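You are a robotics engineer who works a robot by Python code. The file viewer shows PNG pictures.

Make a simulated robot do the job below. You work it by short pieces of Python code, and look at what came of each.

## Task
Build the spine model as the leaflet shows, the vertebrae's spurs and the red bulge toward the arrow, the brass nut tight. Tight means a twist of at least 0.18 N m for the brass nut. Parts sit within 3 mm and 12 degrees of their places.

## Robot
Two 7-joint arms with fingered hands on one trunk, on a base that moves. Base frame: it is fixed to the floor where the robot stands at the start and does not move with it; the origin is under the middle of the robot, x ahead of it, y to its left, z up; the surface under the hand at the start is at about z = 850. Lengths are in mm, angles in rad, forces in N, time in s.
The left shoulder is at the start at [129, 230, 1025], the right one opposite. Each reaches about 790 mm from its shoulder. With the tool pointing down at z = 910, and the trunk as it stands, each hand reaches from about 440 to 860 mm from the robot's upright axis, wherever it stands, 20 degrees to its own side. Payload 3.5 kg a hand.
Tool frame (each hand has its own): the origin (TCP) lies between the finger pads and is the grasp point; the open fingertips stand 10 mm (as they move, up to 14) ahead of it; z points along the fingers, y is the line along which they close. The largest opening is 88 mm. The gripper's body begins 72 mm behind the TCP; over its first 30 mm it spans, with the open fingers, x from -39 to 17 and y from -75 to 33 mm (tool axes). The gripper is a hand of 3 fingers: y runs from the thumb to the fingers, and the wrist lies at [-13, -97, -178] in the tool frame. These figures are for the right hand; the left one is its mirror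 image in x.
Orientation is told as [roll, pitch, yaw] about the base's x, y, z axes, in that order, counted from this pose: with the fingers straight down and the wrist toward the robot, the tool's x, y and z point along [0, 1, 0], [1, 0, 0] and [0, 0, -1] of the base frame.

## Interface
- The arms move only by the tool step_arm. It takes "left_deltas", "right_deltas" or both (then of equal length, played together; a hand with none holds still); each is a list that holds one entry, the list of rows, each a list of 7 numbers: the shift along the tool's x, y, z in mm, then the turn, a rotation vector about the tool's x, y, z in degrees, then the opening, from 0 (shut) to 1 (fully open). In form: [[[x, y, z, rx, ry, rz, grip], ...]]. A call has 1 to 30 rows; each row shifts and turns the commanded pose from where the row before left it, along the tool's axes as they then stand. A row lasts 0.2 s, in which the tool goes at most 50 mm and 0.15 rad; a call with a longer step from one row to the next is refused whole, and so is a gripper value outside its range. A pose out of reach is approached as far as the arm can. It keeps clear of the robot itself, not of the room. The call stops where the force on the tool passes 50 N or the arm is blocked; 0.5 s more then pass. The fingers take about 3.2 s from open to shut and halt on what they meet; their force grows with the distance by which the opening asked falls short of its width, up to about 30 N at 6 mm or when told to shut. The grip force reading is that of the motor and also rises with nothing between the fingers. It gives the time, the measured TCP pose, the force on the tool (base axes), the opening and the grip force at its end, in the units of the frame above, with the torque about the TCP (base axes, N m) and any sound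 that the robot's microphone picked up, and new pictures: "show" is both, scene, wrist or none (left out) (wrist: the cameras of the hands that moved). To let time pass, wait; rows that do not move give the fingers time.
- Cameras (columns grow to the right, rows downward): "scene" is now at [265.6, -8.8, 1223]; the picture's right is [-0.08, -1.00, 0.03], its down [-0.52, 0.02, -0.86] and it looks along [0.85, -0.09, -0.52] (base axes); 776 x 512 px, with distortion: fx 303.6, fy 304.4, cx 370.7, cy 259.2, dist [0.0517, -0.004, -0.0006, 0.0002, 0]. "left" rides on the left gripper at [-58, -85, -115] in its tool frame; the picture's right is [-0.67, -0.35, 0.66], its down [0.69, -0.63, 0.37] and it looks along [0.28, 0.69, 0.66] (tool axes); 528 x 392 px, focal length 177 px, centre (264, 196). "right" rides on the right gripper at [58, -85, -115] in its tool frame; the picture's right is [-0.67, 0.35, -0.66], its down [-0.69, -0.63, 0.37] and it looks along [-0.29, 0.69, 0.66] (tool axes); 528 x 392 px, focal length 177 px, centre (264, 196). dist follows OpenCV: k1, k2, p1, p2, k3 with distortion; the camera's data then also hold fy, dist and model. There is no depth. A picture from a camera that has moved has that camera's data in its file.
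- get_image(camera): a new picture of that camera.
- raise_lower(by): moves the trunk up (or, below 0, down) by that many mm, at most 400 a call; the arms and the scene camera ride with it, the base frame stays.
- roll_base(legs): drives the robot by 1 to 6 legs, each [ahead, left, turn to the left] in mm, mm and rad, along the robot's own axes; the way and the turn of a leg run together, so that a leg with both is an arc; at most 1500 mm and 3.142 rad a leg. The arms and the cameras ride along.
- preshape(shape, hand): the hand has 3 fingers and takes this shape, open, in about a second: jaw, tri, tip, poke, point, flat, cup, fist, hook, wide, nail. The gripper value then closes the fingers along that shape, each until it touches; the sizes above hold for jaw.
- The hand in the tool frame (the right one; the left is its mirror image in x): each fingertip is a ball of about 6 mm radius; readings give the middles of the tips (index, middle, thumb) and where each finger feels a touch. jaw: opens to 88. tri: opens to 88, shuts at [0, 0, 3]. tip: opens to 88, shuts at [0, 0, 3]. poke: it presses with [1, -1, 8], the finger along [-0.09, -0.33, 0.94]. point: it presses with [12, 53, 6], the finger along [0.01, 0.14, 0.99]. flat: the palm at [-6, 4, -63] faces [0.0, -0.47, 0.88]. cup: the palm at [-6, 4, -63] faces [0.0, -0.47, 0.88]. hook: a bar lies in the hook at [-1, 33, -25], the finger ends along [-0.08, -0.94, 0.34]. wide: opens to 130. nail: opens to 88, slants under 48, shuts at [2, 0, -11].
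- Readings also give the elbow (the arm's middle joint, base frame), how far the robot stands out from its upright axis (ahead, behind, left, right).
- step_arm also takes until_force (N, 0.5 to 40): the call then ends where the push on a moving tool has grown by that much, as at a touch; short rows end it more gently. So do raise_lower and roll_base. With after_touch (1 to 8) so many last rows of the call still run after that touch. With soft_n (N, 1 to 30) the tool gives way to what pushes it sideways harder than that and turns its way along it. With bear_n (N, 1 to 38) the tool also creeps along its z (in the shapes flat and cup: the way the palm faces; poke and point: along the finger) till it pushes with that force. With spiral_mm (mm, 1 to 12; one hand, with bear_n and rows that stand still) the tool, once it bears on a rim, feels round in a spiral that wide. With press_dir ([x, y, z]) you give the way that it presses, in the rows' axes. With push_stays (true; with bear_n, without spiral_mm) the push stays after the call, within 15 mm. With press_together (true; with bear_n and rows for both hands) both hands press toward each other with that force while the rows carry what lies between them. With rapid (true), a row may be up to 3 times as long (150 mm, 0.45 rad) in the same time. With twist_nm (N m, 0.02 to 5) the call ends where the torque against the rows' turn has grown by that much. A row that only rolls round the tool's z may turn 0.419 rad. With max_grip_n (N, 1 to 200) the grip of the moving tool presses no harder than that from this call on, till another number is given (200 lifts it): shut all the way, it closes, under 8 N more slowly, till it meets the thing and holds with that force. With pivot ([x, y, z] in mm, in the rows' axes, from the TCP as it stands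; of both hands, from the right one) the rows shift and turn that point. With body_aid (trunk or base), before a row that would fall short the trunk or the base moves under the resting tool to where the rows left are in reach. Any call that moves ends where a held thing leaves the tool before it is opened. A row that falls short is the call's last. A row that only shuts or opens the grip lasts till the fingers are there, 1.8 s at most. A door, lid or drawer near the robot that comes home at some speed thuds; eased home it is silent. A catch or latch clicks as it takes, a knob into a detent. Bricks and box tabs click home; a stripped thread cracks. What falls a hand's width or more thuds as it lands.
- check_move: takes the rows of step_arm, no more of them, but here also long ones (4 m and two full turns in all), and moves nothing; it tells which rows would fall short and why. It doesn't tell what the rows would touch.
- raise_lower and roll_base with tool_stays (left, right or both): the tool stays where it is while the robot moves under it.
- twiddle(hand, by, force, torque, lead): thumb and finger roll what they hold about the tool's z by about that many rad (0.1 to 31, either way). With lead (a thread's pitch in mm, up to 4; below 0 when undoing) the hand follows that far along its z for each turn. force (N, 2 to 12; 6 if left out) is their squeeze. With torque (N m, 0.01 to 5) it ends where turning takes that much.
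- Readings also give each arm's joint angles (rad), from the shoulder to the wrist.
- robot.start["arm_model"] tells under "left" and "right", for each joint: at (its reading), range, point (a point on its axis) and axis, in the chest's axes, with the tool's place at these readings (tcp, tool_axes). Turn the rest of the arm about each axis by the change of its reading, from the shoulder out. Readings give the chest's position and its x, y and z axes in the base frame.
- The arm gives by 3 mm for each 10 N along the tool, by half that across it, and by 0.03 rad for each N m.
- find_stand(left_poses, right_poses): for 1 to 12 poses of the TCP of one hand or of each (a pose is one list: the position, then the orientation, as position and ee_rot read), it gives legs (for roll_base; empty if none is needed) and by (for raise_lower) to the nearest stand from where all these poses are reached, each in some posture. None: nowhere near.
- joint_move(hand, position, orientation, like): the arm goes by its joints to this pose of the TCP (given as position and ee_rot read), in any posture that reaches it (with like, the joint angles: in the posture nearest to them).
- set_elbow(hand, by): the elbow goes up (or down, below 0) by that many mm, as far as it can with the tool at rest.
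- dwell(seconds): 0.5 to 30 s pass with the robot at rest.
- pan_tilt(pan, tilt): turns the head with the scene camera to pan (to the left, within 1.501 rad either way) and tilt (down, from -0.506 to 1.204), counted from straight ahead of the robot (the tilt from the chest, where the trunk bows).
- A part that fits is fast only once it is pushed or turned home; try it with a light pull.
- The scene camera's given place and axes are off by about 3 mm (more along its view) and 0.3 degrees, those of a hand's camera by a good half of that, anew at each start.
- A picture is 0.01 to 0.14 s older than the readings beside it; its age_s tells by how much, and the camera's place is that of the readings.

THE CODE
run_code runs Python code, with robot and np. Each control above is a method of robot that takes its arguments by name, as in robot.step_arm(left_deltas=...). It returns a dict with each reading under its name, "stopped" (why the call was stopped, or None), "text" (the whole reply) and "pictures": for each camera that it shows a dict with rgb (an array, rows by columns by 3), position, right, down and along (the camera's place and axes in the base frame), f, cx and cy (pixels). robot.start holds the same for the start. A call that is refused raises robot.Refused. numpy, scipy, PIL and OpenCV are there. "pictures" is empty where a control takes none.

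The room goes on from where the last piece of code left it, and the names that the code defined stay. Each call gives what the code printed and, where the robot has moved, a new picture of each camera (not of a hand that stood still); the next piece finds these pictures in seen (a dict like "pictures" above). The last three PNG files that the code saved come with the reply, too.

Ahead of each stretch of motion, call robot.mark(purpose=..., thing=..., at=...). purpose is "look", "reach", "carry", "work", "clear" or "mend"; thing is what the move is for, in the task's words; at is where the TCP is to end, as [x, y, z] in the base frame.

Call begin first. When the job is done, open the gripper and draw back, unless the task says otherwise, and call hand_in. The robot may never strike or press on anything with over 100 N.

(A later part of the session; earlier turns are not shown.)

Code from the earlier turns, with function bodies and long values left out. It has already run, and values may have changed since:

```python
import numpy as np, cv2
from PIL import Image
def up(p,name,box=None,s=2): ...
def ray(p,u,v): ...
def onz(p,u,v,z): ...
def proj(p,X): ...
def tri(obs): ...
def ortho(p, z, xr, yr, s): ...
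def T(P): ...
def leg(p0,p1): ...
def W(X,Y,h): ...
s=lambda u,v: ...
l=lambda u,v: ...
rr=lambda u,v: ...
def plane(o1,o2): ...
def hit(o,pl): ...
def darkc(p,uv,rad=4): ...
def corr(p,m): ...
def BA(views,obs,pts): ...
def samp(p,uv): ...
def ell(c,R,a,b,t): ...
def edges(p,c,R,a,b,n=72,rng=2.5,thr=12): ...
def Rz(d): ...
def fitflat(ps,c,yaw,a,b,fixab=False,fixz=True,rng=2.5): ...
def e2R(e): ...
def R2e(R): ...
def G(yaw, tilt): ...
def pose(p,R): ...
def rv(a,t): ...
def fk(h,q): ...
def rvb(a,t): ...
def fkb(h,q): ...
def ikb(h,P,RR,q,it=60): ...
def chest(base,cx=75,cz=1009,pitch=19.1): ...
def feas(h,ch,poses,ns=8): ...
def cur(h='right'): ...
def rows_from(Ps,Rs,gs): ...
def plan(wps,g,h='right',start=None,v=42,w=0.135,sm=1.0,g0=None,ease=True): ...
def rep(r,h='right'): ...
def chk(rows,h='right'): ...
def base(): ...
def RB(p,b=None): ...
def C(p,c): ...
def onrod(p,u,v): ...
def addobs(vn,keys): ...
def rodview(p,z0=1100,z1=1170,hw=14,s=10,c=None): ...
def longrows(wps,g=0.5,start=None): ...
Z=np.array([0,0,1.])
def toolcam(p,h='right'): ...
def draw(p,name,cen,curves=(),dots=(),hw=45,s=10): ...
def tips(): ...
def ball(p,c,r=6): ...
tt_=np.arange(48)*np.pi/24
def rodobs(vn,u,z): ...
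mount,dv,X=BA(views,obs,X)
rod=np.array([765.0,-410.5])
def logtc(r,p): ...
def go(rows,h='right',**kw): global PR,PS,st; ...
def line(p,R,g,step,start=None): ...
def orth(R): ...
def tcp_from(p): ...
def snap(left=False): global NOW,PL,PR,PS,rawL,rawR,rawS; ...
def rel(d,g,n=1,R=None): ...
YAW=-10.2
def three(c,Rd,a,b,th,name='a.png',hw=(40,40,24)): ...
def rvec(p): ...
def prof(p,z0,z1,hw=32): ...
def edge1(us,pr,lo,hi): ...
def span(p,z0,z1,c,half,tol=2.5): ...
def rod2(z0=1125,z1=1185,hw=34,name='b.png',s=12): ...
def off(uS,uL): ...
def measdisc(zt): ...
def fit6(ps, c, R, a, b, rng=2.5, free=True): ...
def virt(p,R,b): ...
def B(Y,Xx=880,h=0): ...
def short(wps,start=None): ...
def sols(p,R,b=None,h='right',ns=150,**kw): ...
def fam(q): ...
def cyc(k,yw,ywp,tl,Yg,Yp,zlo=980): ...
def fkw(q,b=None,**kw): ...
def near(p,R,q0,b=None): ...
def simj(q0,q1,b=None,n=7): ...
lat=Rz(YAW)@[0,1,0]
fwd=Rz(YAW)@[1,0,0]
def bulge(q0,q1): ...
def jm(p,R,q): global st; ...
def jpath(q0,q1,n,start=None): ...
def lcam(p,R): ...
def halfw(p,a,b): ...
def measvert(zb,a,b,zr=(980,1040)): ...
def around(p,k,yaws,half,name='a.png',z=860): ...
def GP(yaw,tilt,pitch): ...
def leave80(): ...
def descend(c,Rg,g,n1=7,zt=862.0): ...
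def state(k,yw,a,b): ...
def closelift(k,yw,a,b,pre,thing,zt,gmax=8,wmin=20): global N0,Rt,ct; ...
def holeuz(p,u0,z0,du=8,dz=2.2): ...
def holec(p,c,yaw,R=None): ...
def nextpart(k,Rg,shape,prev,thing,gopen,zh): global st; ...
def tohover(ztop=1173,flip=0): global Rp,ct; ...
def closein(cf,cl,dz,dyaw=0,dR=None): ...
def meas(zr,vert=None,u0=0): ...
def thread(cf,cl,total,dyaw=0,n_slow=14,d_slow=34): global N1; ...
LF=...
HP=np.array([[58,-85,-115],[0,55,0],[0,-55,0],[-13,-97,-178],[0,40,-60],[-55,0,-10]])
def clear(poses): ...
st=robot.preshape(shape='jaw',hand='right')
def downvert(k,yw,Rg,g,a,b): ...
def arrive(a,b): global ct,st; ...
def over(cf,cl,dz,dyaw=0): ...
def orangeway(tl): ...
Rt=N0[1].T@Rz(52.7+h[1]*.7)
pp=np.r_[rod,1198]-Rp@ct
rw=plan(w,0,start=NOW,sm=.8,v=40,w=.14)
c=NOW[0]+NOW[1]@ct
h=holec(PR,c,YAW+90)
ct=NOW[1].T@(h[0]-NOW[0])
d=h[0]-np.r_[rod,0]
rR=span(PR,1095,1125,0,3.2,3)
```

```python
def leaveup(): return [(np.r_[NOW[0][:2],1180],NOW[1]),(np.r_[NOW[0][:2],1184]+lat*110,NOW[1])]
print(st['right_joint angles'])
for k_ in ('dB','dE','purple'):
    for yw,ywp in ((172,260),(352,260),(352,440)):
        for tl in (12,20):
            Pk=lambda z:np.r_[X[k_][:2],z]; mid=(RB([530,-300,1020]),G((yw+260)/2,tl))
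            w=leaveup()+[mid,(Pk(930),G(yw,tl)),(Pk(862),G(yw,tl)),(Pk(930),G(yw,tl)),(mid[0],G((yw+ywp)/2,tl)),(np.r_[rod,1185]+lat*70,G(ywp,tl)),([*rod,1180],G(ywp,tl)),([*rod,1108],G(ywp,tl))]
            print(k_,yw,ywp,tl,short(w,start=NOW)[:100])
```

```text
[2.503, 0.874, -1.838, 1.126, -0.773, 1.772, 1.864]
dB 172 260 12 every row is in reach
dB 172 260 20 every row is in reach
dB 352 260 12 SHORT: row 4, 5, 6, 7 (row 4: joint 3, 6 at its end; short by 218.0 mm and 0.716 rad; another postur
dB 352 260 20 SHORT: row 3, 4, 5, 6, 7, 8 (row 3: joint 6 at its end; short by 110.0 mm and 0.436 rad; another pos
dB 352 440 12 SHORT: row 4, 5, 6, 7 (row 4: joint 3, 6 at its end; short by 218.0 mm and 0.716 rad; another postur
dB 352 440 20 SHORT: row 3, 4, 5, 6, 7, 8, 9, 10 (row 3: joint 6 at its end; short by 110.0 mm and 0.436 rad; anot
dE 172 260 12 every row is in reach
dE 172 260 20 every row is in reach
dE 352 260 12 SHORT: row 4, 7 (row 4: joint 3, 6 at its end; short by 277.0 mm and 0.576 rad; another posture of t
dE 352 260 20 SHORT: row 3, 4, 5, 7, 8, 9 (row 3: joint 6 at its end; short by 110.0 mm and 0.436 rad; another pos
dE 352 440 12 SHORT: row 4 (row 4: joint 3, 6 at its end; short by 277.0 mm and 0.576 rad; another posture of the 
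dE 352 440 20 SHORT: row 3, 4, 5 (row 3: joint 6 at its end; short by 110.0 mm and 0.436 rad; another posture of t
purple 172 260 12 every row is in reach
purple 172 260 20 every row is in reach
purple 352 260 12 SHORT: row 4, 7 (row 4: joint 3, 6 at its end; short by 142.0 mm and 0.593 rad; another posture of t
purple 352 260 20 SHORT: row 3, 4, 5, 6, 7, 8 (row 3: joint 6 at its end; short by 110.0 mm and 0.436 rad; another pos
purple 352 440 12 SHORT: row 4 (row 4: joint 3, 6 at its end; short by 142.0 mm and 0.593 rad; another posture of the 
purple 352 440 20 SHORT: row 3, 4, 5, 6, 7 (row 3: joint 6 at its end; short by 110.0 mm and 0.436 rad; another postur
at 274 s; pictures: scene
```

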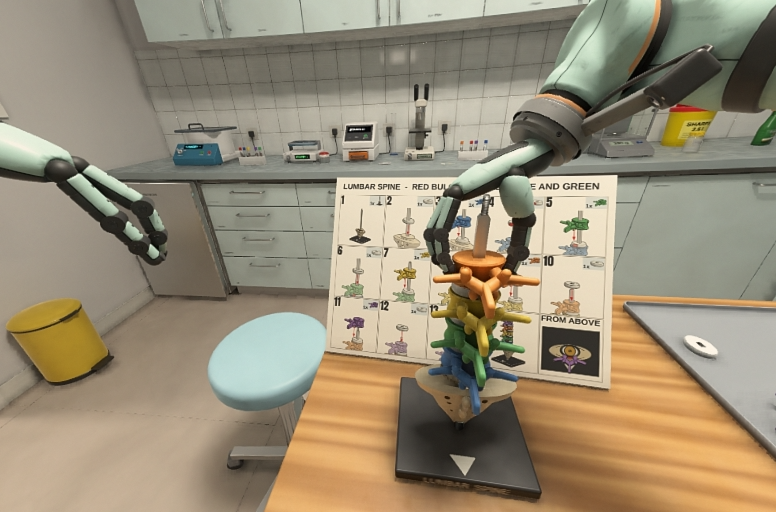

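```python
def leaveup(): return [(np.r_[NOW[0][:2],1186],NOW[1]),(np.r_[NOW[0][:2],1186]+lat*110,NOW[1])]
def nextpart(k,Rg,shape,prev,thing,gopen,zh,via=None):
    global st
    ph=np.r_[X[k][:2],zh]
    rw=plan(leaveup()+(via or [])+[(ph+45*Z,Rg),(ph,Rg)],1.0,start=NOW,v=38,sm=.5); t=robot.check_move(right_deltas=[rw])['text']; print(t.split('\n')[0],len(rw),clear(list(zip(plan.P,plan.R))))
    D=(plan.P-np.r_[rod,0])@np.array([fwd,lat,Z]).T; m=(D[:,1]>18)&(D[:,1]<80); print(D[m])
    if 'short' in t or (D[m,2]<1172).any(): return False
    robot.mark(purpose="clear",thing=prev,at=list(map(float,leaveup()[0][0])))
    go([[0,0,0,0,0,0,gopen]],show='none')
    robot.mark(purpose="reach",thing=thing,at=list(map(float,[*X[k][:2],865])))
    go(rw,show='none'); print(st['right_joint angles'],st['right_elbow'])
    if st['right_shape']!=shape: st=robot.preshape(shape=shape,hand='right')
    snap(True); return True
k='dB'; Rg=G(171,15)
if nextpart(k,Rg,'tip',"the orange vertebra","the white disc over orange",.7,910):
    h=holec(PR,X[k],-9); f=fitflat([PR],h[0],-9,20.7,15); print(NOW[0],R2e(NOW[1]),R2e(Rg),h,f,span(PS,1124,1131,0,5.2,2.2))
    Image.fromarray(around(PR,k,[171],32.5)).save('a.png')
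```

```text
every row is in reach 19 [158.  41. 140. 218.  77.  92.]
[[   1.29   33.1  1185.73]
 [   1.22   70.58 1185.91]]
time_s: 275.1 | right_position: [765.8, -411.0, 1088.0] | right_ee_rot: [0.353, 0.003, -1.78] | right_ft_force: [-0.7, 0.2, 0.3] | right_mean force: [0.04, -0.05, -0.15] | right_ft_torque: [0.01, 0.03, -0.01] | right_grip_width: 59.9 | right_grip_force: 0.1 | right_fingertips: [[5.2, 36.0, 3.9], [-9.9, 35.2, 2.7], [0.5, -38.6, 2.0]]
time_s: 279.9 | right_position: [650.4, -3.1, 908.4] | right_ee_rot: [0.266, -0.005, 2.988] | right_ft_force: [0.0, 0.3, -0.3] | right_ft_torque: [0.02, -0.01, -0.04] | right_grip_width: 87.0 | right_grip_force: 0.1 | right_fingertips: [[5.2, 48.2, 3.6], [-9.7, 50.6, 4.0], [-0.5, -49.3, 0.5]]
[2.108, 1.309, -2.059, 0.937, -0.869, 0.937, 2.7] [1032.1, -55.7, 1109.2]
[650.14  -4.35 907.97] [ 0.27 -0.    2.99] [0.26 0.   2.98] (array([653.03,  -6.36, 860.56]), np.float64(-0.8), array([9.9 , 5.95])) (array([653.01,  -6.34, 860.56,  -9.36,  20.44,  14.82]), 66, np.float64(0.15836651541054853)) (np.float64(0.15), np.float64(10.7))
at 281 s; pictures: scene, right, a.png
```

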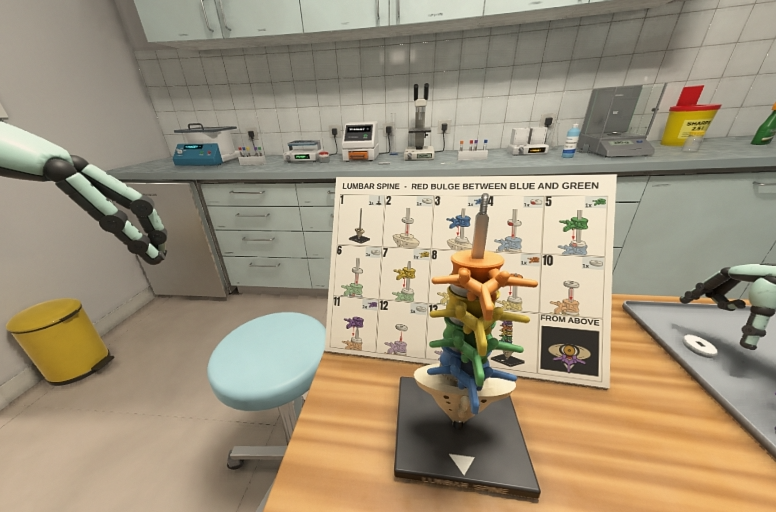

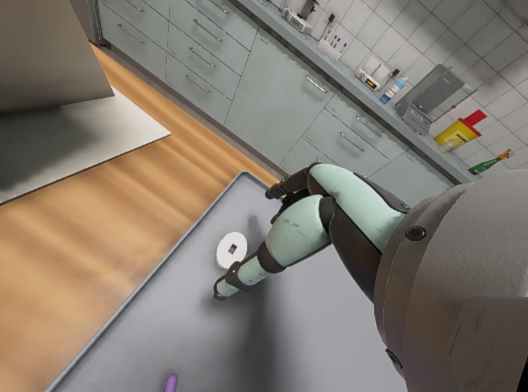

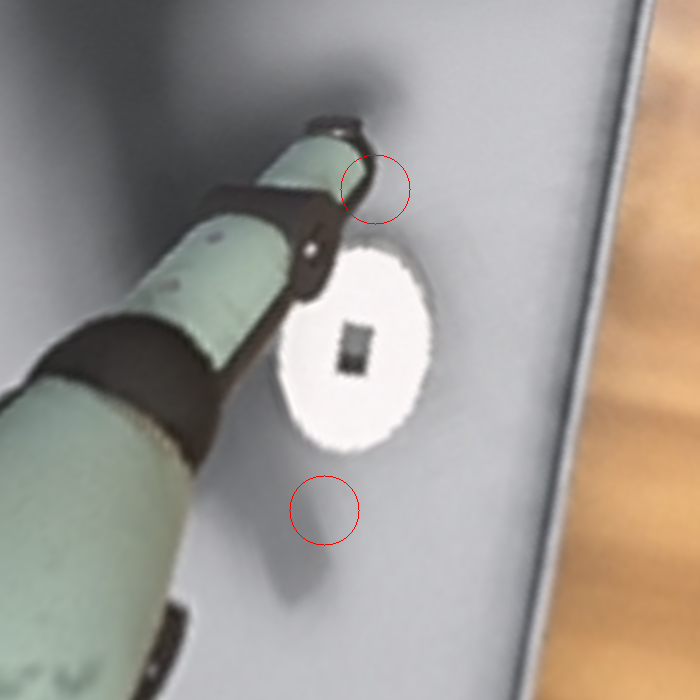

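```python
Rg=G(170.4,15); descend((h[0]*2+X[k])/3+Rg[:,1]*.8,Rg,.58,zt=861.3); h,d=state(k,-9.6,20.7,15)
```

```text
time_s: 284.4 | right_position: [649.8, -4.5, 865.8] | right_ee_rot: [0.261, -0.001, 2.971] | right_ft_force: [-0.1, 0.4, -0.2] | right_ft_torque: [-0.05, 0.03, -0.05] | right_grip_width: 50.6 | right_grip_force: 0.1 | right_fingertips: [[-0.2, 30.7, 4.0], [-7.1, -2.6, -40.1], [0.2, -32.0, 2.2]] | stopped in row 14 (right hand): the force on the tool changed by as much as was asked; the commanded pose now lies on the row's line, as far along as the tool got
[650.56  -6.55 863.96] (array([652.97,  -5.29, 860.56]), np.float64(0.4), array([9.96, 6.14])) hole from pinch: along -2.16 across -2.37 world [ 2.53  1.97 -0.7 ]
at 284 s; pictures: scene, right, a.png
```

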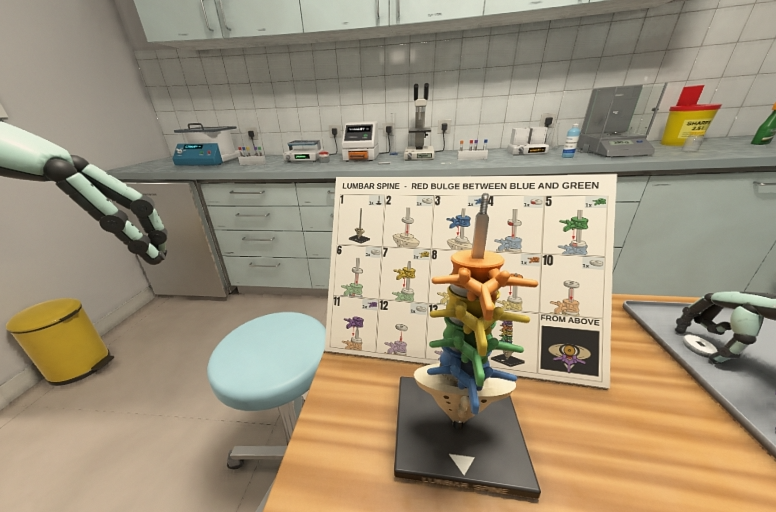

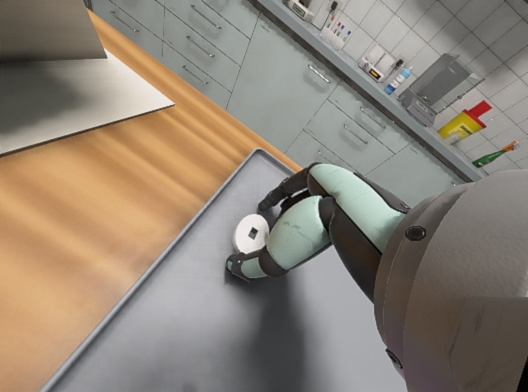

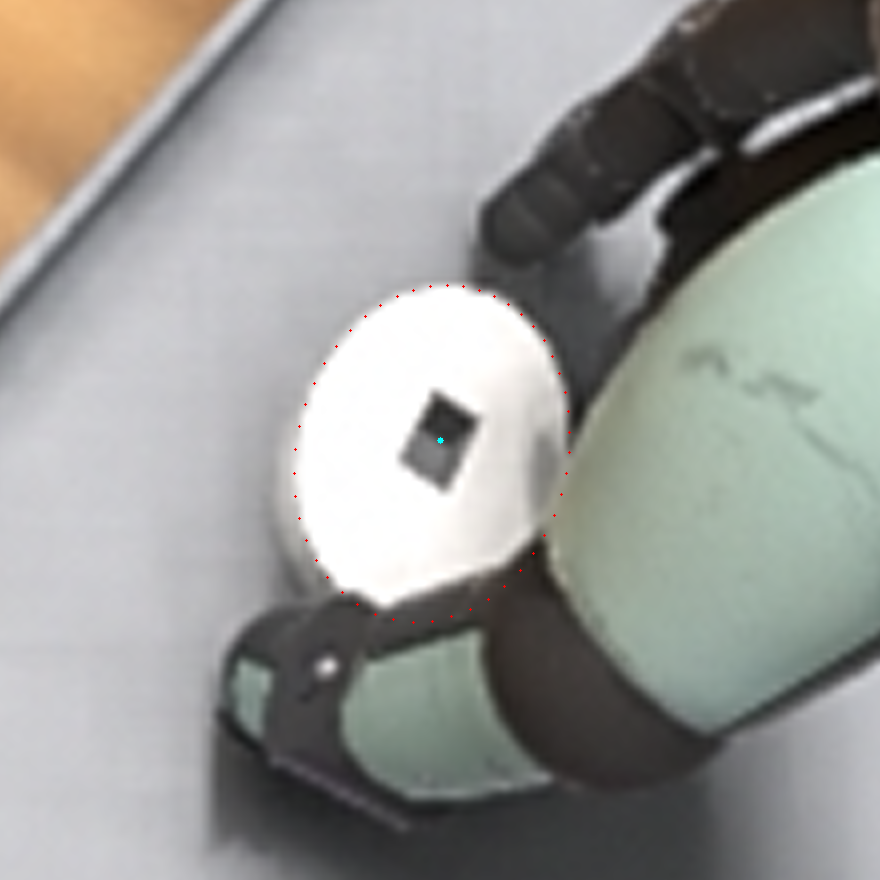

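```python
closelift(k,-9.4,20.7,15,rel([1.4,2.1,0],.58)+rel([0,0,-.8],.58),"the white disc over orange",1108)
```

```text
time_s: 286.6 | right_position: [653.0, -4.2, 863.7] | right_ee_rot: [0.261, 0.0, 2.971] | right_ft_force: [0.5, -0.8, 2.9] | right_mean force: [0.25, -0.63, 1.83] | right_ft_torque: [-0.04, 0.0, 0.0] | right_grip_width: 36.6 | right_grip_force: 7.5 | right_fingertips: [[0.9, 20.7, 3.1], [-7.3, -2.8, -45.9], [0.7, -28.6, 2.5]] | right_touch: [[-1.4, 17.8, 4.4], -, [-0.9, -25.0, 3.2]]
[654.32  -4.49 864.55] (array([656.5 ,  -4.93, 860.56]), np.float64(-1.4), array([10.07,  6.2 ])) [-0.96 -2.22  3.87]
time_s: 287.8 | right_position: [652.5, -4.9, 880.2] | right_ee_rot: [0.261, -0.001, 2.971] | right_ft_force: [0.5, -0.1, 0.3] | right_ft_torque: [0.0, -0.01, 0.0] | right_grip_width: 36.3 | right_grip_force: 8.1 | right_fingertips: [[0.2, 21.4, 3.3], [-6.7, -1.6, -49.2], [0.6, -29.2, 2.7]] | right_touch: [[-1.1, 18.1, 2.4], -, [0.4, -25.5, 2.3]]
[652.01  -4.63 881.81] (array([654.15,  -4.77, 877.82]), np.float64(-0.8), array([9.97, 6.05])) [-1.24 -2.15  3.8 ]
at 288 s; pictures: scene, right, a.png
```

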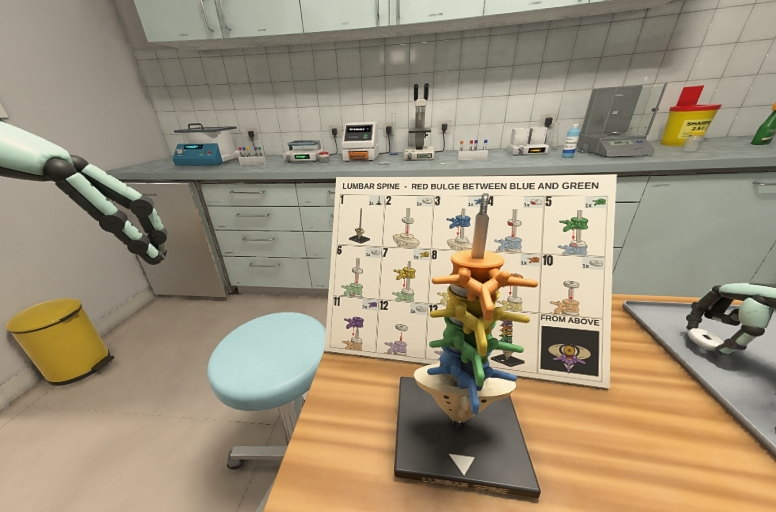

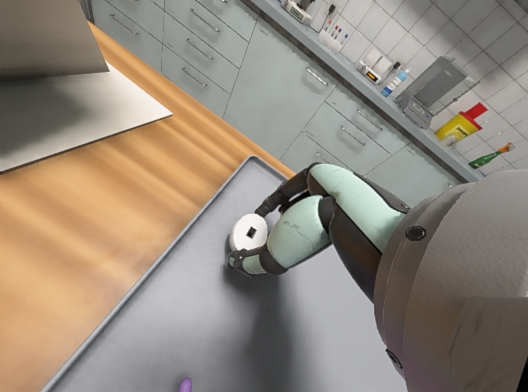

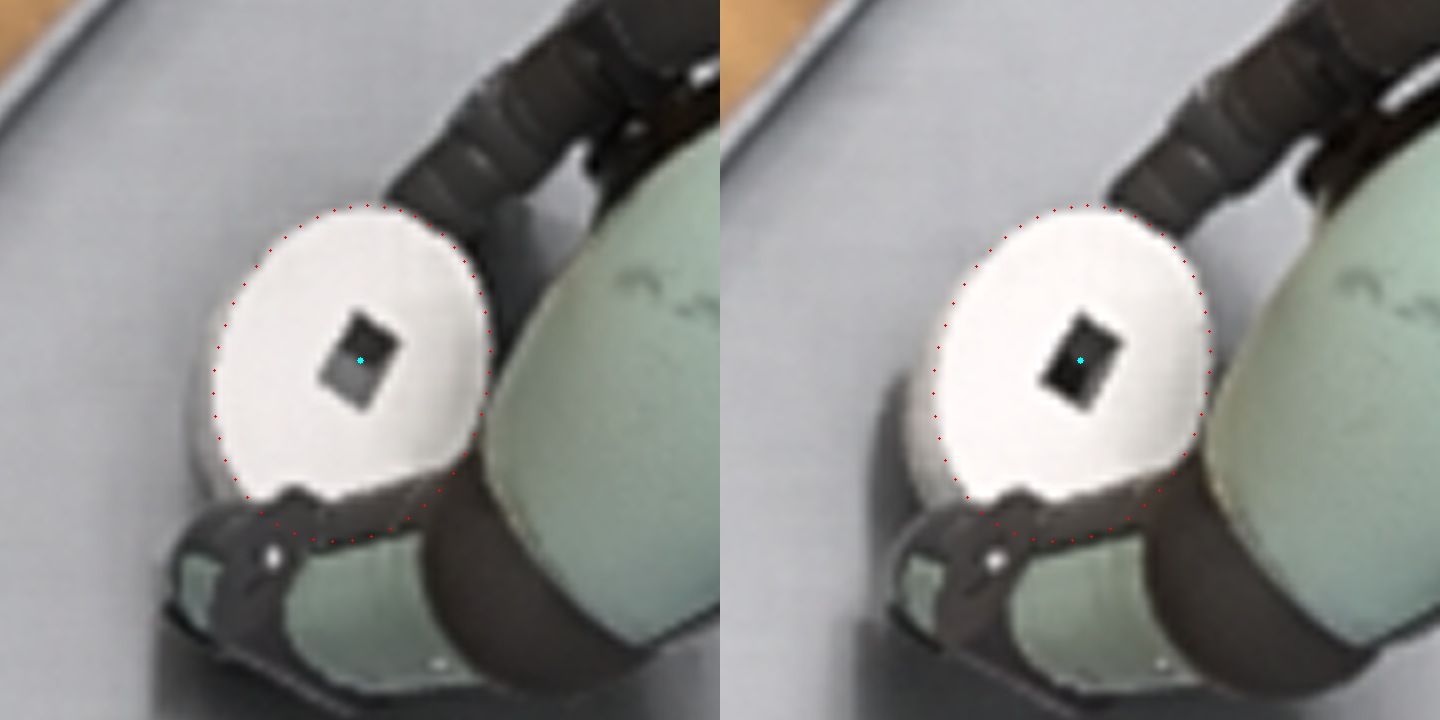

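```python
import inspect
print(LF.min(0),LF.max(0),HP)
c=NOW[0]+NOW[1]@ct; h=holec(PR,c,0,NOW[1]@Rt); c2=NOW[1].T@(h[0]-NOW[0]); print(h,c2)
Rp=Rz(YAW+90-h[1]*.7)@Rt.T; pp=np.r_[rod,1173]+.8*fwd-Rp@c2
print(R2e(Rp),pp,fwd,lat)
for via in ([780,-120,1050],[800,-150,1080],[760,-130,1080]):
  for yw in (215,225):
    rw=plan([(NOW[0]+[15,-5,70],NOW[1]),(np.array(via,float),G(yw,15)),(pp+lat*75+14*Z,Rp),(pp,Rp)],0,start=NOW,v=38)
    t=robot.check_move(right_deltas=[rw])['text']; print(via,yw,t.split('\n')[0],len(rw),clear(list(zip(plan.P,plan.R))))
```

```text
[ 493.5 -586.7  850. ] [ 714.5 -149.7 1112. ] [[  58  -85 -115]
 [   0   55    0]
 [   0  -55    0]
 [ -13  -97 -178]
 [   0   40  -60]
 [ -55    0  -10]]
(array([654.15,  -4.77, 877.82]), np.float64(-0.8), array([9.97, 6.05])) [-1.24 -2.15  3.8 ]
[ 0.26 -0.   -1.75] [ 765.64 -412.79 1176.99] [ 0.98 -0.18  0.  ] [0.18 0.98 0.  ]
[780, -120, 1050] 215 every row is in reach 18 [150.  86. 157. 240. 120. 133.]
[780, -120, 1050] 225 every row is in reach 19 [150.  82. 157. 240. 117. 128.]
[800, -150, 1080] 215 every row is in reach 17 [150.  85. 156. 240. 122. 154.]
[800, -150, 1080] 225 every row is in reach 18 [150.  83. 157. 240. 118. 147.]
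[760, -130, 1080] 215 every row is in reach 17 [150.  77. 156. 240. 113. 129.]
[760, -130, 1080] 225 every row is in reach 19 [150.  75. 157. 240. 110. 123.]
at 288 s; pictures: scene
```

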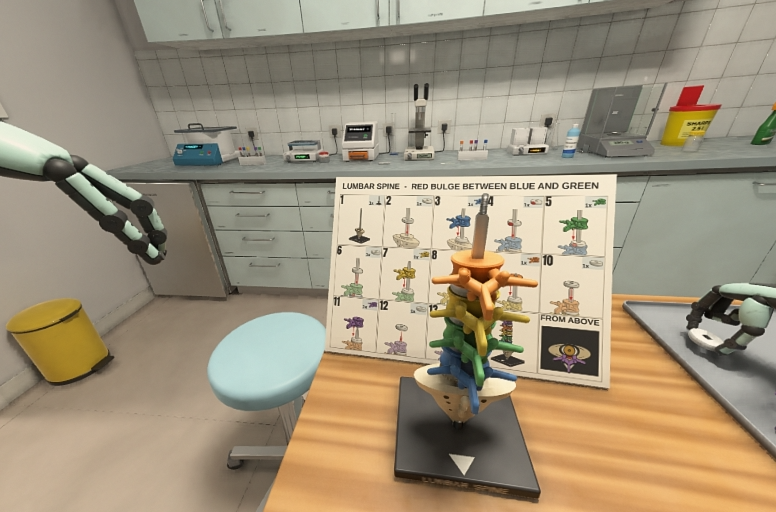

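```python
ct=c2
robot.mark(purpose="carry",thing="white disc",at=[765,-410.5,1108])
rw=plan([(NOW[0]+[15,-5,70],NOW[1]),(np.array([790,-130,1060.]),G(215,15)),(pp+lat*75+14*Z,Rp),(pp,Rp)],0,start=NOW,v=38)
t=robot.check_move(right_deltas=[rw])['text']; print(t.split('\n')[0]); assert 'short' not in t
go(rw); snap(True); c=NOW[0]+NOW[1]@ct; h=holec(PR,c,YAW+90); ct=NOW[1].T@(h[0]-NOW[0]); print(NOW[0],R2e(NOW[1]),'hole',h,ct)
o=meas((1115,1125)); rod2(1115,1190)
```

```text
every row is in reach
time_s: 292.5 | right_position: [767.9, -411.9, 1175.8] | right_ee_rot: [0.261, 0.003, -1.739] | right_ft_force: [-0.1, 0.1, -0.4] | right_ft_torque: [0.01, 0.01, 0.01] | right_grip_width: 36.0 | right_grip_force: 8.0 | right_fingertips: [[0.2, 21.4, 3.3], [-6.7, -1.6, -49.2], [0.6, -29.2, 2.7]] | right_touch: [[-0.7, 18.0, 3.3], -, [-0.2, -25.0, 2.7]]
[ 766.96 -411.74 1176.01] [ 0.26  0.   -1.74] hole (array([ 758.08, -406.31, 1172.02]), np.float64(-17.2), array([11.4 ,  5.98])) [-10.37  -3.84   1.38]
S [ 0.65 10.7 ] [   3.45 1172.  ] L [-0.9  5. ] [-0.95  9.9 ] [  -7.31 1164.5 ] R rod [3.45 8.1 ] 
 fwd,lat from S+L -10.33 5.33 | R 15.5 | abs -15.18 14.94 ztop 1172.0 yaw err 20.0
at 292 s; pictures: scene, right, b.png
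```

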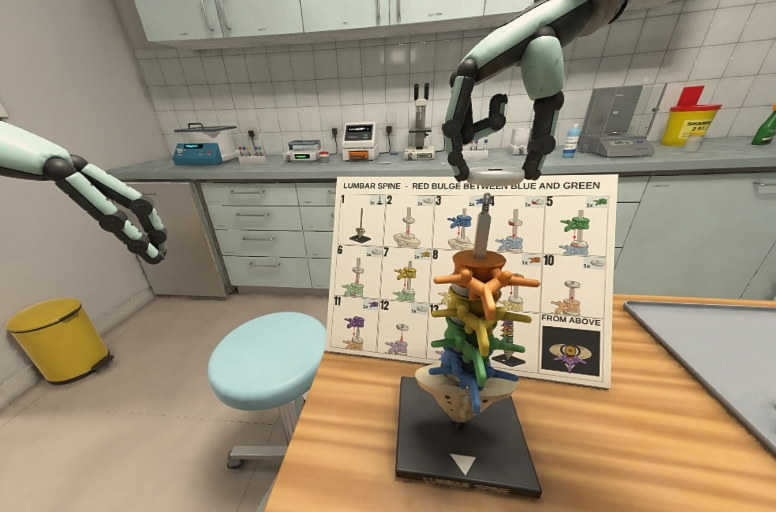

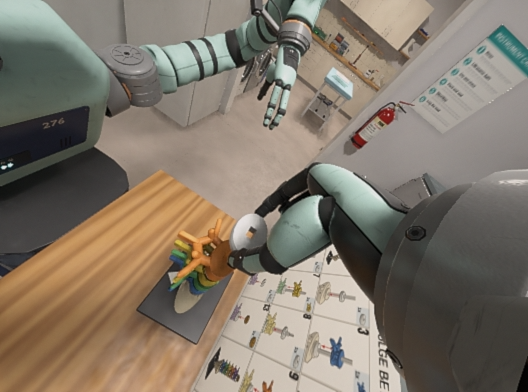

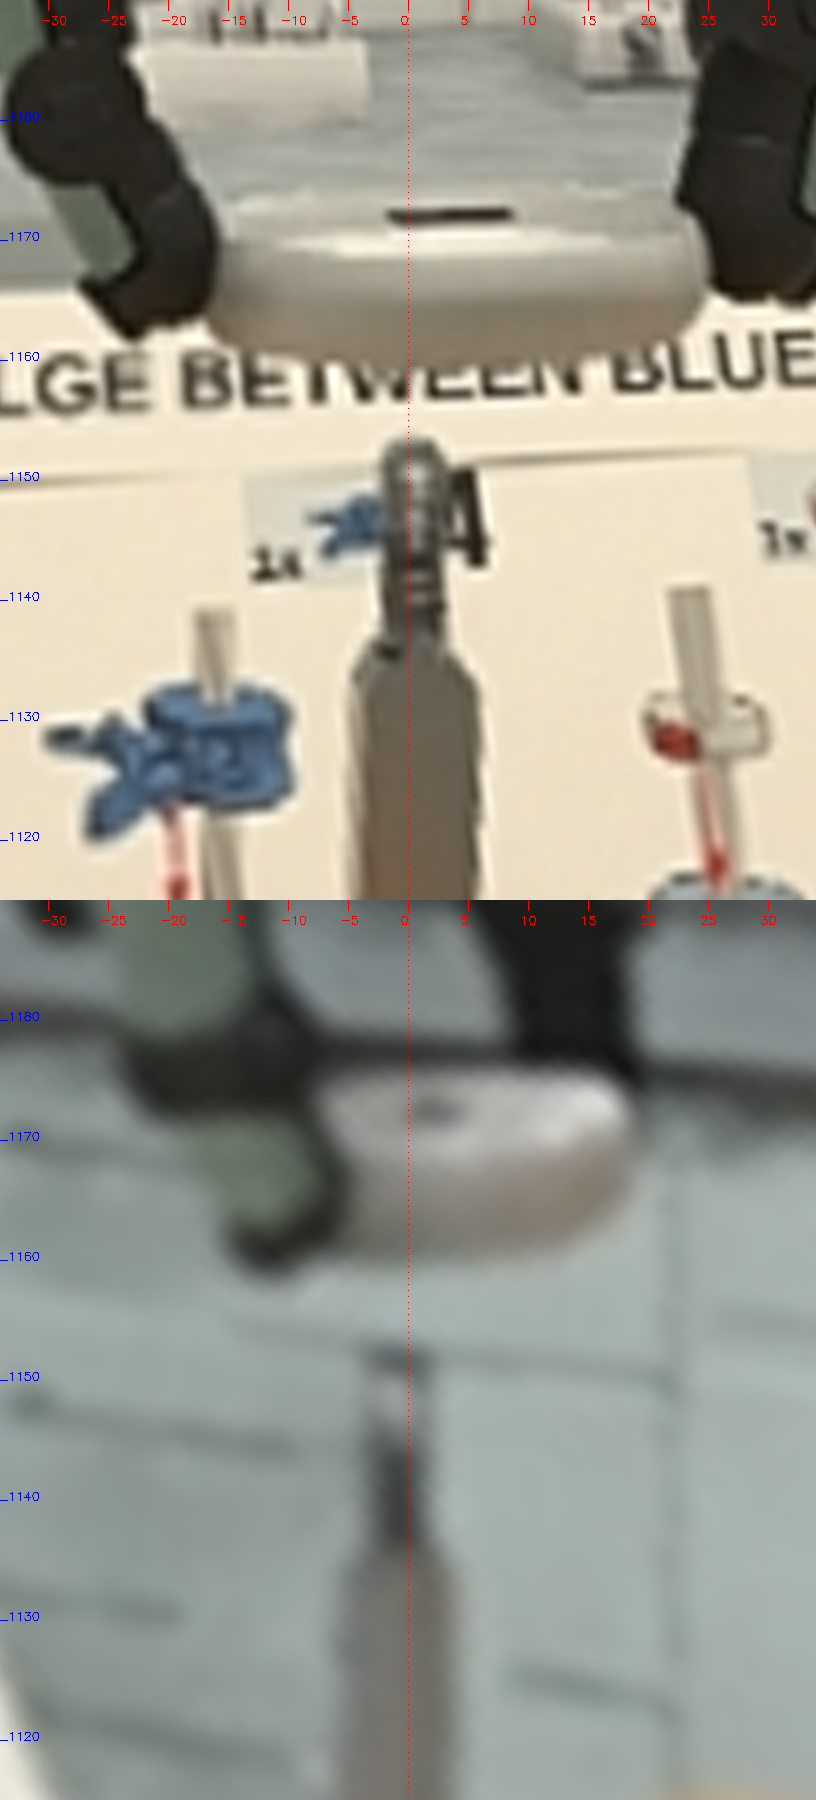

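```python
ct=c2.copy()
c=NOW[0]+NOW[1]@ct; d=c-np.r_[rod,0]; print('abs',d@fwd,d@lat,c[2])
hL=holeuz(PL,2.3,1172.3,4.5,2.0); print(hL)
o=np.r_[off(3.45-.65+.2,hL[0]+.93),0]; print(o@fwd,o@lat)
im=draw(PR,'a.png',c,[ell(c,NOW[1]@Rt,20.7,15,tt_),c+np.array([[5,3,0],[-5,3,0],[-5,-3,0],[5,-3,0],[5,3,0]])@Rz(YAW+90).T],[c],hw=40,s=10)
```

```text
abs 1.902294204740529 1.2795395801437108 1172.0228393958864
(np.float64(0.76), np.float64(1173.5))
0.23708494988633713 3.019052662688503
at 292 s; pictures: a.png
```

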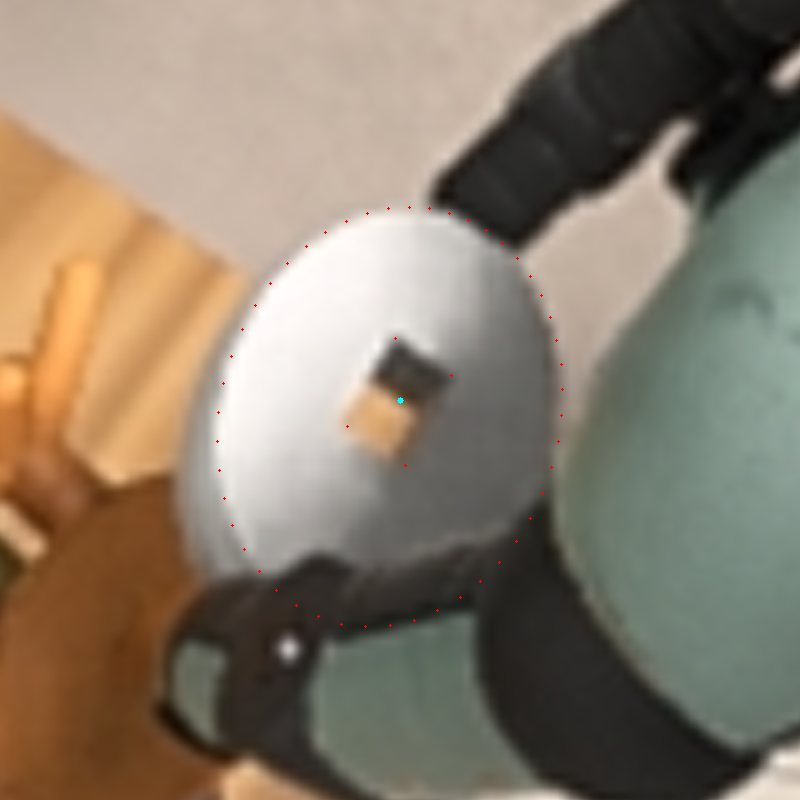

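```python
print(halfw(PL,20.7,15),halfw(PS,20.7,15),rvec(PL)@fwd,rvec(PL)@lat,rvec(PS)@fwd,rvec(PS)@lat)
u,g=prof(PL,1171.6,1173.0)
g=np.array(g); gm=g.mean(-1) if g.ndim>1 else g
m=(u>-5)&(u<9); print(np.c_[u[m],gm[m]][::4].T.round(1))
for uL in (2.3,2.6):
    o=np.r_[off(3.45-.65+.2,uL+.93),0]; print(o@fwd,o@lat)
```

```text
16.556999165625967 20.474425431301196 0.8709433560786671 0.4913834251401117 0.21364232996417726 0.9769119483594607
[[ -5.   -4.6  -4.2  -3.8  -3.4  -3.   -2.6  -2.2  -1.8  -1.4  -1.   -0.6
   -0.2   0.2   0.6   1.    1.4   1.8   2.2   2.6   3.    3.4   3.8   4.2
    4.6   5.    5.4   5.8   6.2   6.6   7.    7.4   7.8   8.2   8.6]
 [141.8 144.6 146.2 147.1 147.1 146.7 146.4 146.3 146.1 145.3 143.4 139.9
  135.  129.4 124.2 121.3 120.4 120.4 122.4 125.2 128.7 133.3 138.1 143.8
  151.1 158.7 165.5 170.7 173.7 175.6 177.  177.6 177.7 177.5 177.5]]
2.2541594000149066 2.5779356449671527
2.647095981208784 2.4920037583980585
at 292 s; pictures: none, as the robot has not moved
```

```python
closein(-2.0,-2.6,7.5)
c=NOW[0]+NOW[1]@ct; d=c-np.r_[rod,0]; print('abs',d@fwd,d@lat,c[2])
sS=span(PS,1124,1131,0,5.2,2.2); hS=holeuz(PS,.6,c[2]-.5,dz=2.0); sL2=span(PL,1122,1131,0,4.9,3); sL=span(PL,1138,1146,sL2[0],2.5,1.)
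print(sS,hS,sL2,sL)
print('L rim',edge1(*prof(PL,c[2]-3,c[2]-1),10,21)-16.56)
rod2(1125,1185)
```

```text
time_s: 293.3 | right_position: [764.5, -414.3, 1168.1] | right_ee_rot: [0.262, 0.003, -1.739] | right_ft_force: [-0.5, 0.3, 0.8] | right_ft_torque: [0.02, 0.01, 0.01] | right_grip_width: 36.0 | right_grip_force: 8.0 | right_fingertips: [[0.2, 21.4, 3.3], [-6.7, -1.6, -49.2], [0.6, -29.2, 2.7]] | right_touch: [[-0.9, 18.3, 2.5], -, [0.1, -24.7, 2.6]]
abs 1.0530985076281159 -1.0490461741422303 1165.7061765863168
(np.float64(0.45), np.float64(10.1)) (np.float64(0.66), np.float64(1165.0)) (np.float64(-1.1), np.float64(9.8)) (np.float64(-1.0), np.float64(4.4))
L rim -1.359999999999328
at 293 s; pictures: scene, right, b.png
```

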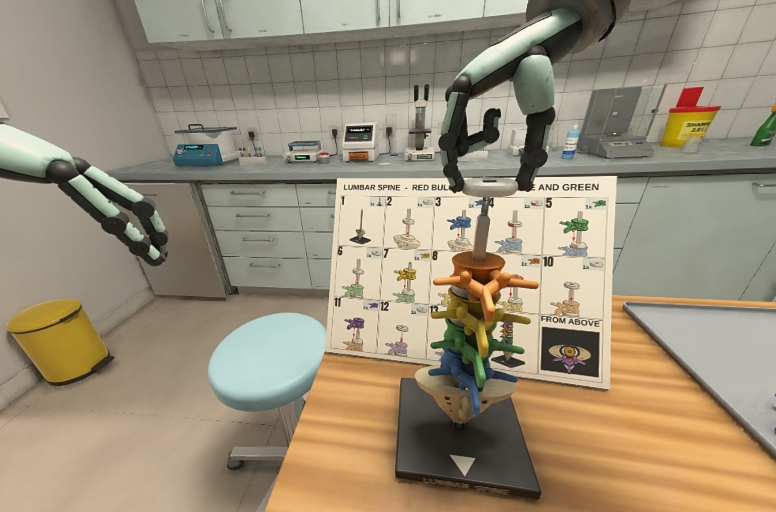

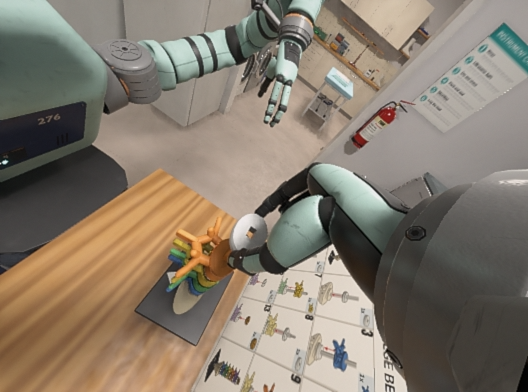

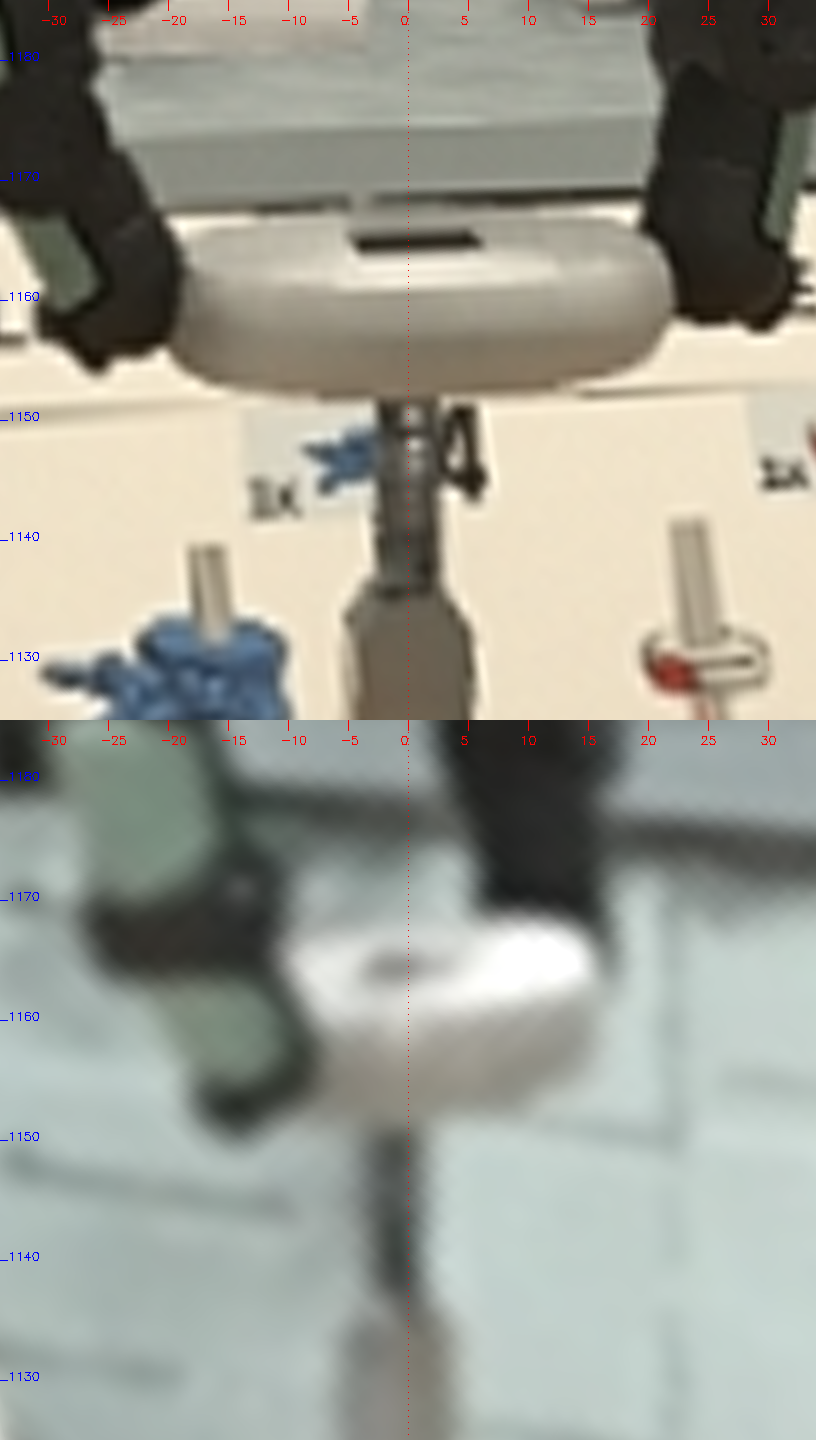

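```python
thread(-.1,-.3,60.0)
```

```text
time_s: 298.3 | right_position: [764.2, -414.8, 1108.2] | right_ee_rot: [0.262, 0.003, -1.739] | right_ft_force: [0.3, 0.1, -0.2] | right_ft_torque: [0.0, 0.01, 0.0] | right_grip_width: 35.7 | right_grip_force: 3.5 | right_fingertips: [[0.1, 22.3, 3.9], [-6.6, -2.2, -45.8], [0.6, -29.2, 2.7]] | right_touch: [[0.1, 19.1, 3.3], -, [0.2, -23.9, 3.3]]
[ 764.74 -415.3  1109.37] [ -0.95  -1.42 -60.32]
at 298 s; pictures: scene, right, b.png
```

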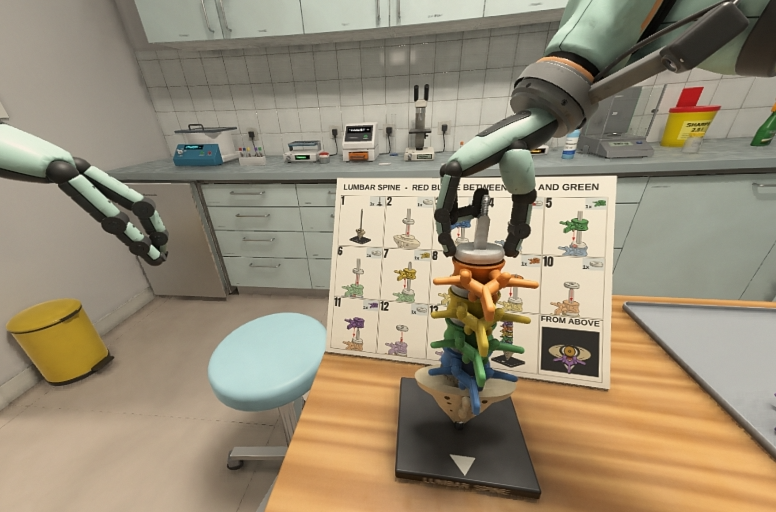

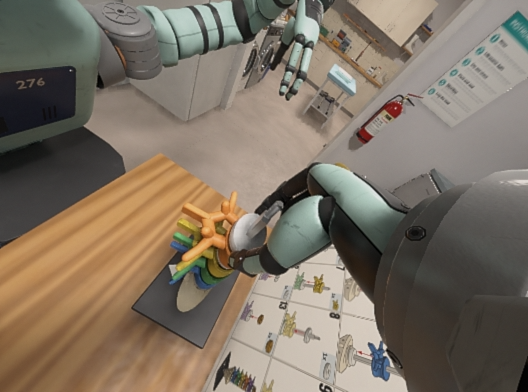

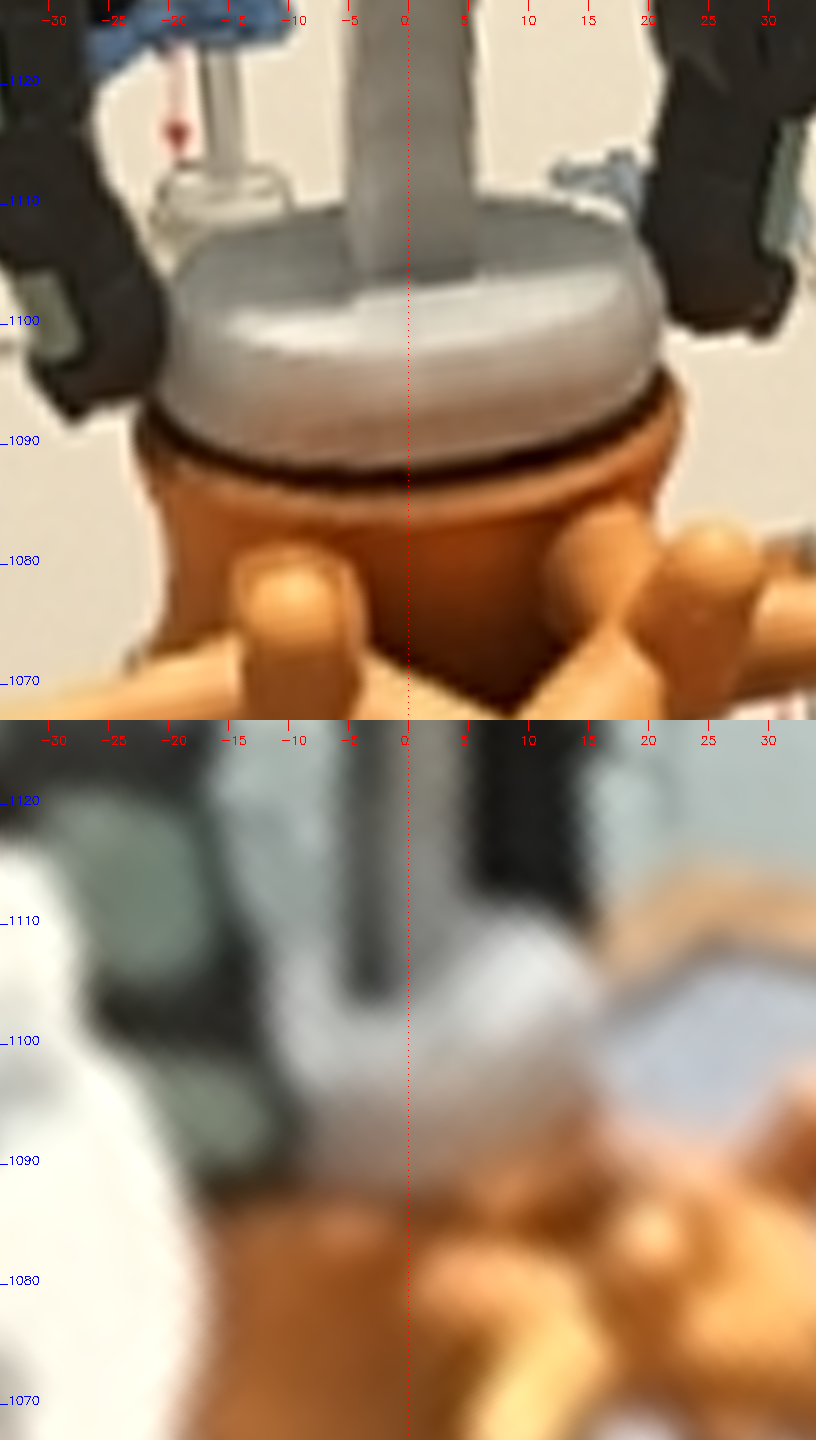

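```python
print(X)
Rg=G(172,15); ph=np.r_[X['purple'][:2],918]
rw=plan(leaveup()+[(ph+45*Z,Rg),(ph,Rg)],1.0,start=NOW,v=38,sm=.5); t=robot.check_move(right_deltas=[rw])['text']; print(t.split('\n')[0],len(rw),clear(list(zip(plan.P,plan.R))))
print(plan.P)
```

```text
{'blue': array([656.42, 205.59, 877.52]), 'yellow': array([643.84,  89.  , 877.57]), 'green': array([774.08, 191.82, 877.38]), 'purple': array([792.24,  11.27, 877.47]), 'orange': array([908.78,  81.37, 877.54]), 'nut': array([920.17,   3.23, 866.09]), 'red': array([882.26, -51.91, 860.24]), 'dA': array([596.06,  24.22, 860.43]), 'dB': array([652.63,  -5.43, 860.56]), 'dC': array([710.38,  -8.2 , 860.51]), 'dD': array([772.77,  76.69, 860.38]), 'dE': array([934.86, 190.62, 860.54]), 'foot': array([ 765.43, -410.7 ,  955.02]), 'FR': array([ 842.58, -349.4 ,  863.8 ]), 'BR': array([ 718.58, -326.66,  863.37]), 'TR': array([ 573.54, -149.68, 1111.66]), 'tip': array([ 764.75, -410.43, 1150.87])}
every row is in reach 19 [272. 119. 207. 244. 156. 146.]
[[ 764.74 -415.3  1109.37]
 [ 764.75 -415.3  1127.85]
 [ 764.97 -414.04 1163.55]
 [ 767.93 -397.61 1183.83]
 [ 774.09 -363.35 1185.98]
 [ 780.41 -327.32 1185.28]
 [ 784.22 -295.27 1176.38]
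 [ 785.21 -267.65 1158.4 ]
 [ 785.9  -240.52 1139.4 ]
 [ 786.58 -213.4  1120.4 ]
 [ 787.27 -186.27 1101.39]
 [ 787.95 -159.15 1082.39]
 [ 788.63 -132.03 1063.39]
 [ 789.32 -104.9  1044.39]
 [ 790.    -77.78 1025.38]
 [ 790.68  -50.65 1006.38]
 [ 791.37  -23.56  987.36]
 [ 791.99    1.04  966.68]
 [ 792.23   10.75  936.14]
 [ 792.24   11.27  918.  ]]
at 298 s; pictures: scene
```

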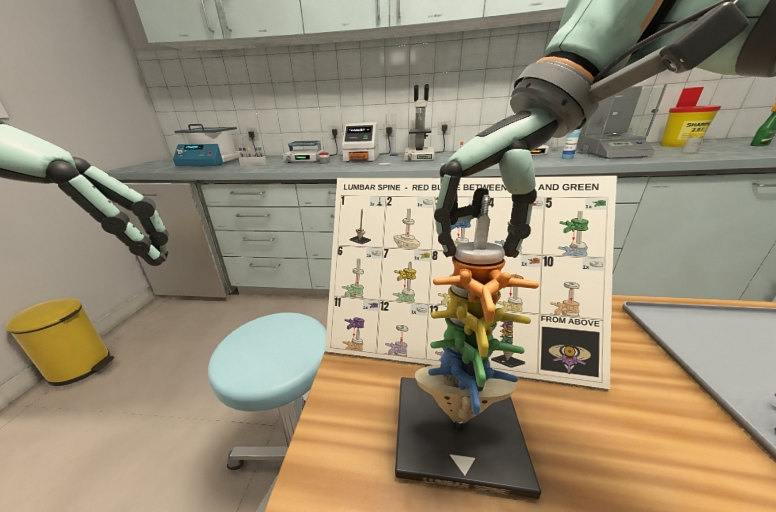

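```python
ok=nextpart('purple',Rg,'jaw','white disc','purple vertebra',.6,918)
print(ok,NOW[0],R2e(NOW[1]))
h=holec(PR,X['purple'],-8); print(h,h[0]-X['purple'])
draw(PR,'a.png',h[0],[ell(h[0],Rz(-8),21.6,15.5,tt_)],[h[0]],hw=55,s=7); rod2(1075,1160)
PRn1,rawRn1=PR,rawR
```

```text
every row is in reach 19 [272. 119. 207. 244. 156. 146.]
[[   0.6    48.02 1185.98]]
time_s: 300.2 | right_position: [764.2, -414.8, 1108.3] | right_ee_rot: [0.262, 0.003, -1.739] | right_ft_force: [0.0, -0.3, -0.5] | right_mean force: [0.15, -0.13, -0.05] | right_ft_torque: [0.0, 0.03, 0.0] | right_grip_width: 58.1 | right_grip_force: 0.0 | right_fingertips: [[0.9, 33.1, 3.7], [-6.9, -3.0, -39.7], [-0.5, -33.3, 2.3]]
time_s: 304.5 | right_position: [795.1, 14.1, 913.9] | right_ee_rot: [0.265, -0.001, 2.998] | right_ft_force: [0.3, -0.2, 0.2] | right_ft_torque: [-0.01, 0.0, -0.01] | right_grip_width: 87.8 | right_grip_force: 0.1 | right_fingertips: [[0.4, 48.6, 1.5], [-6.9, -3.0, -39.7], [0.5, -50.4, 0.5]]
[2.323, 1.848, -2.093, 1.539, -1.253, 0.951, 2.878] [1182.7, -6.2, 1108.3]
True [793.9   13.66 915.91] [ 0.26 -0.    3.  ]
(array([792.31,  11.24, 877.47]), np.float64(0.9), array([9.81, 5.97])) [ 0.07 -0.03  0.  ]
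at 305 s; pictures: scene, right, a.png
```

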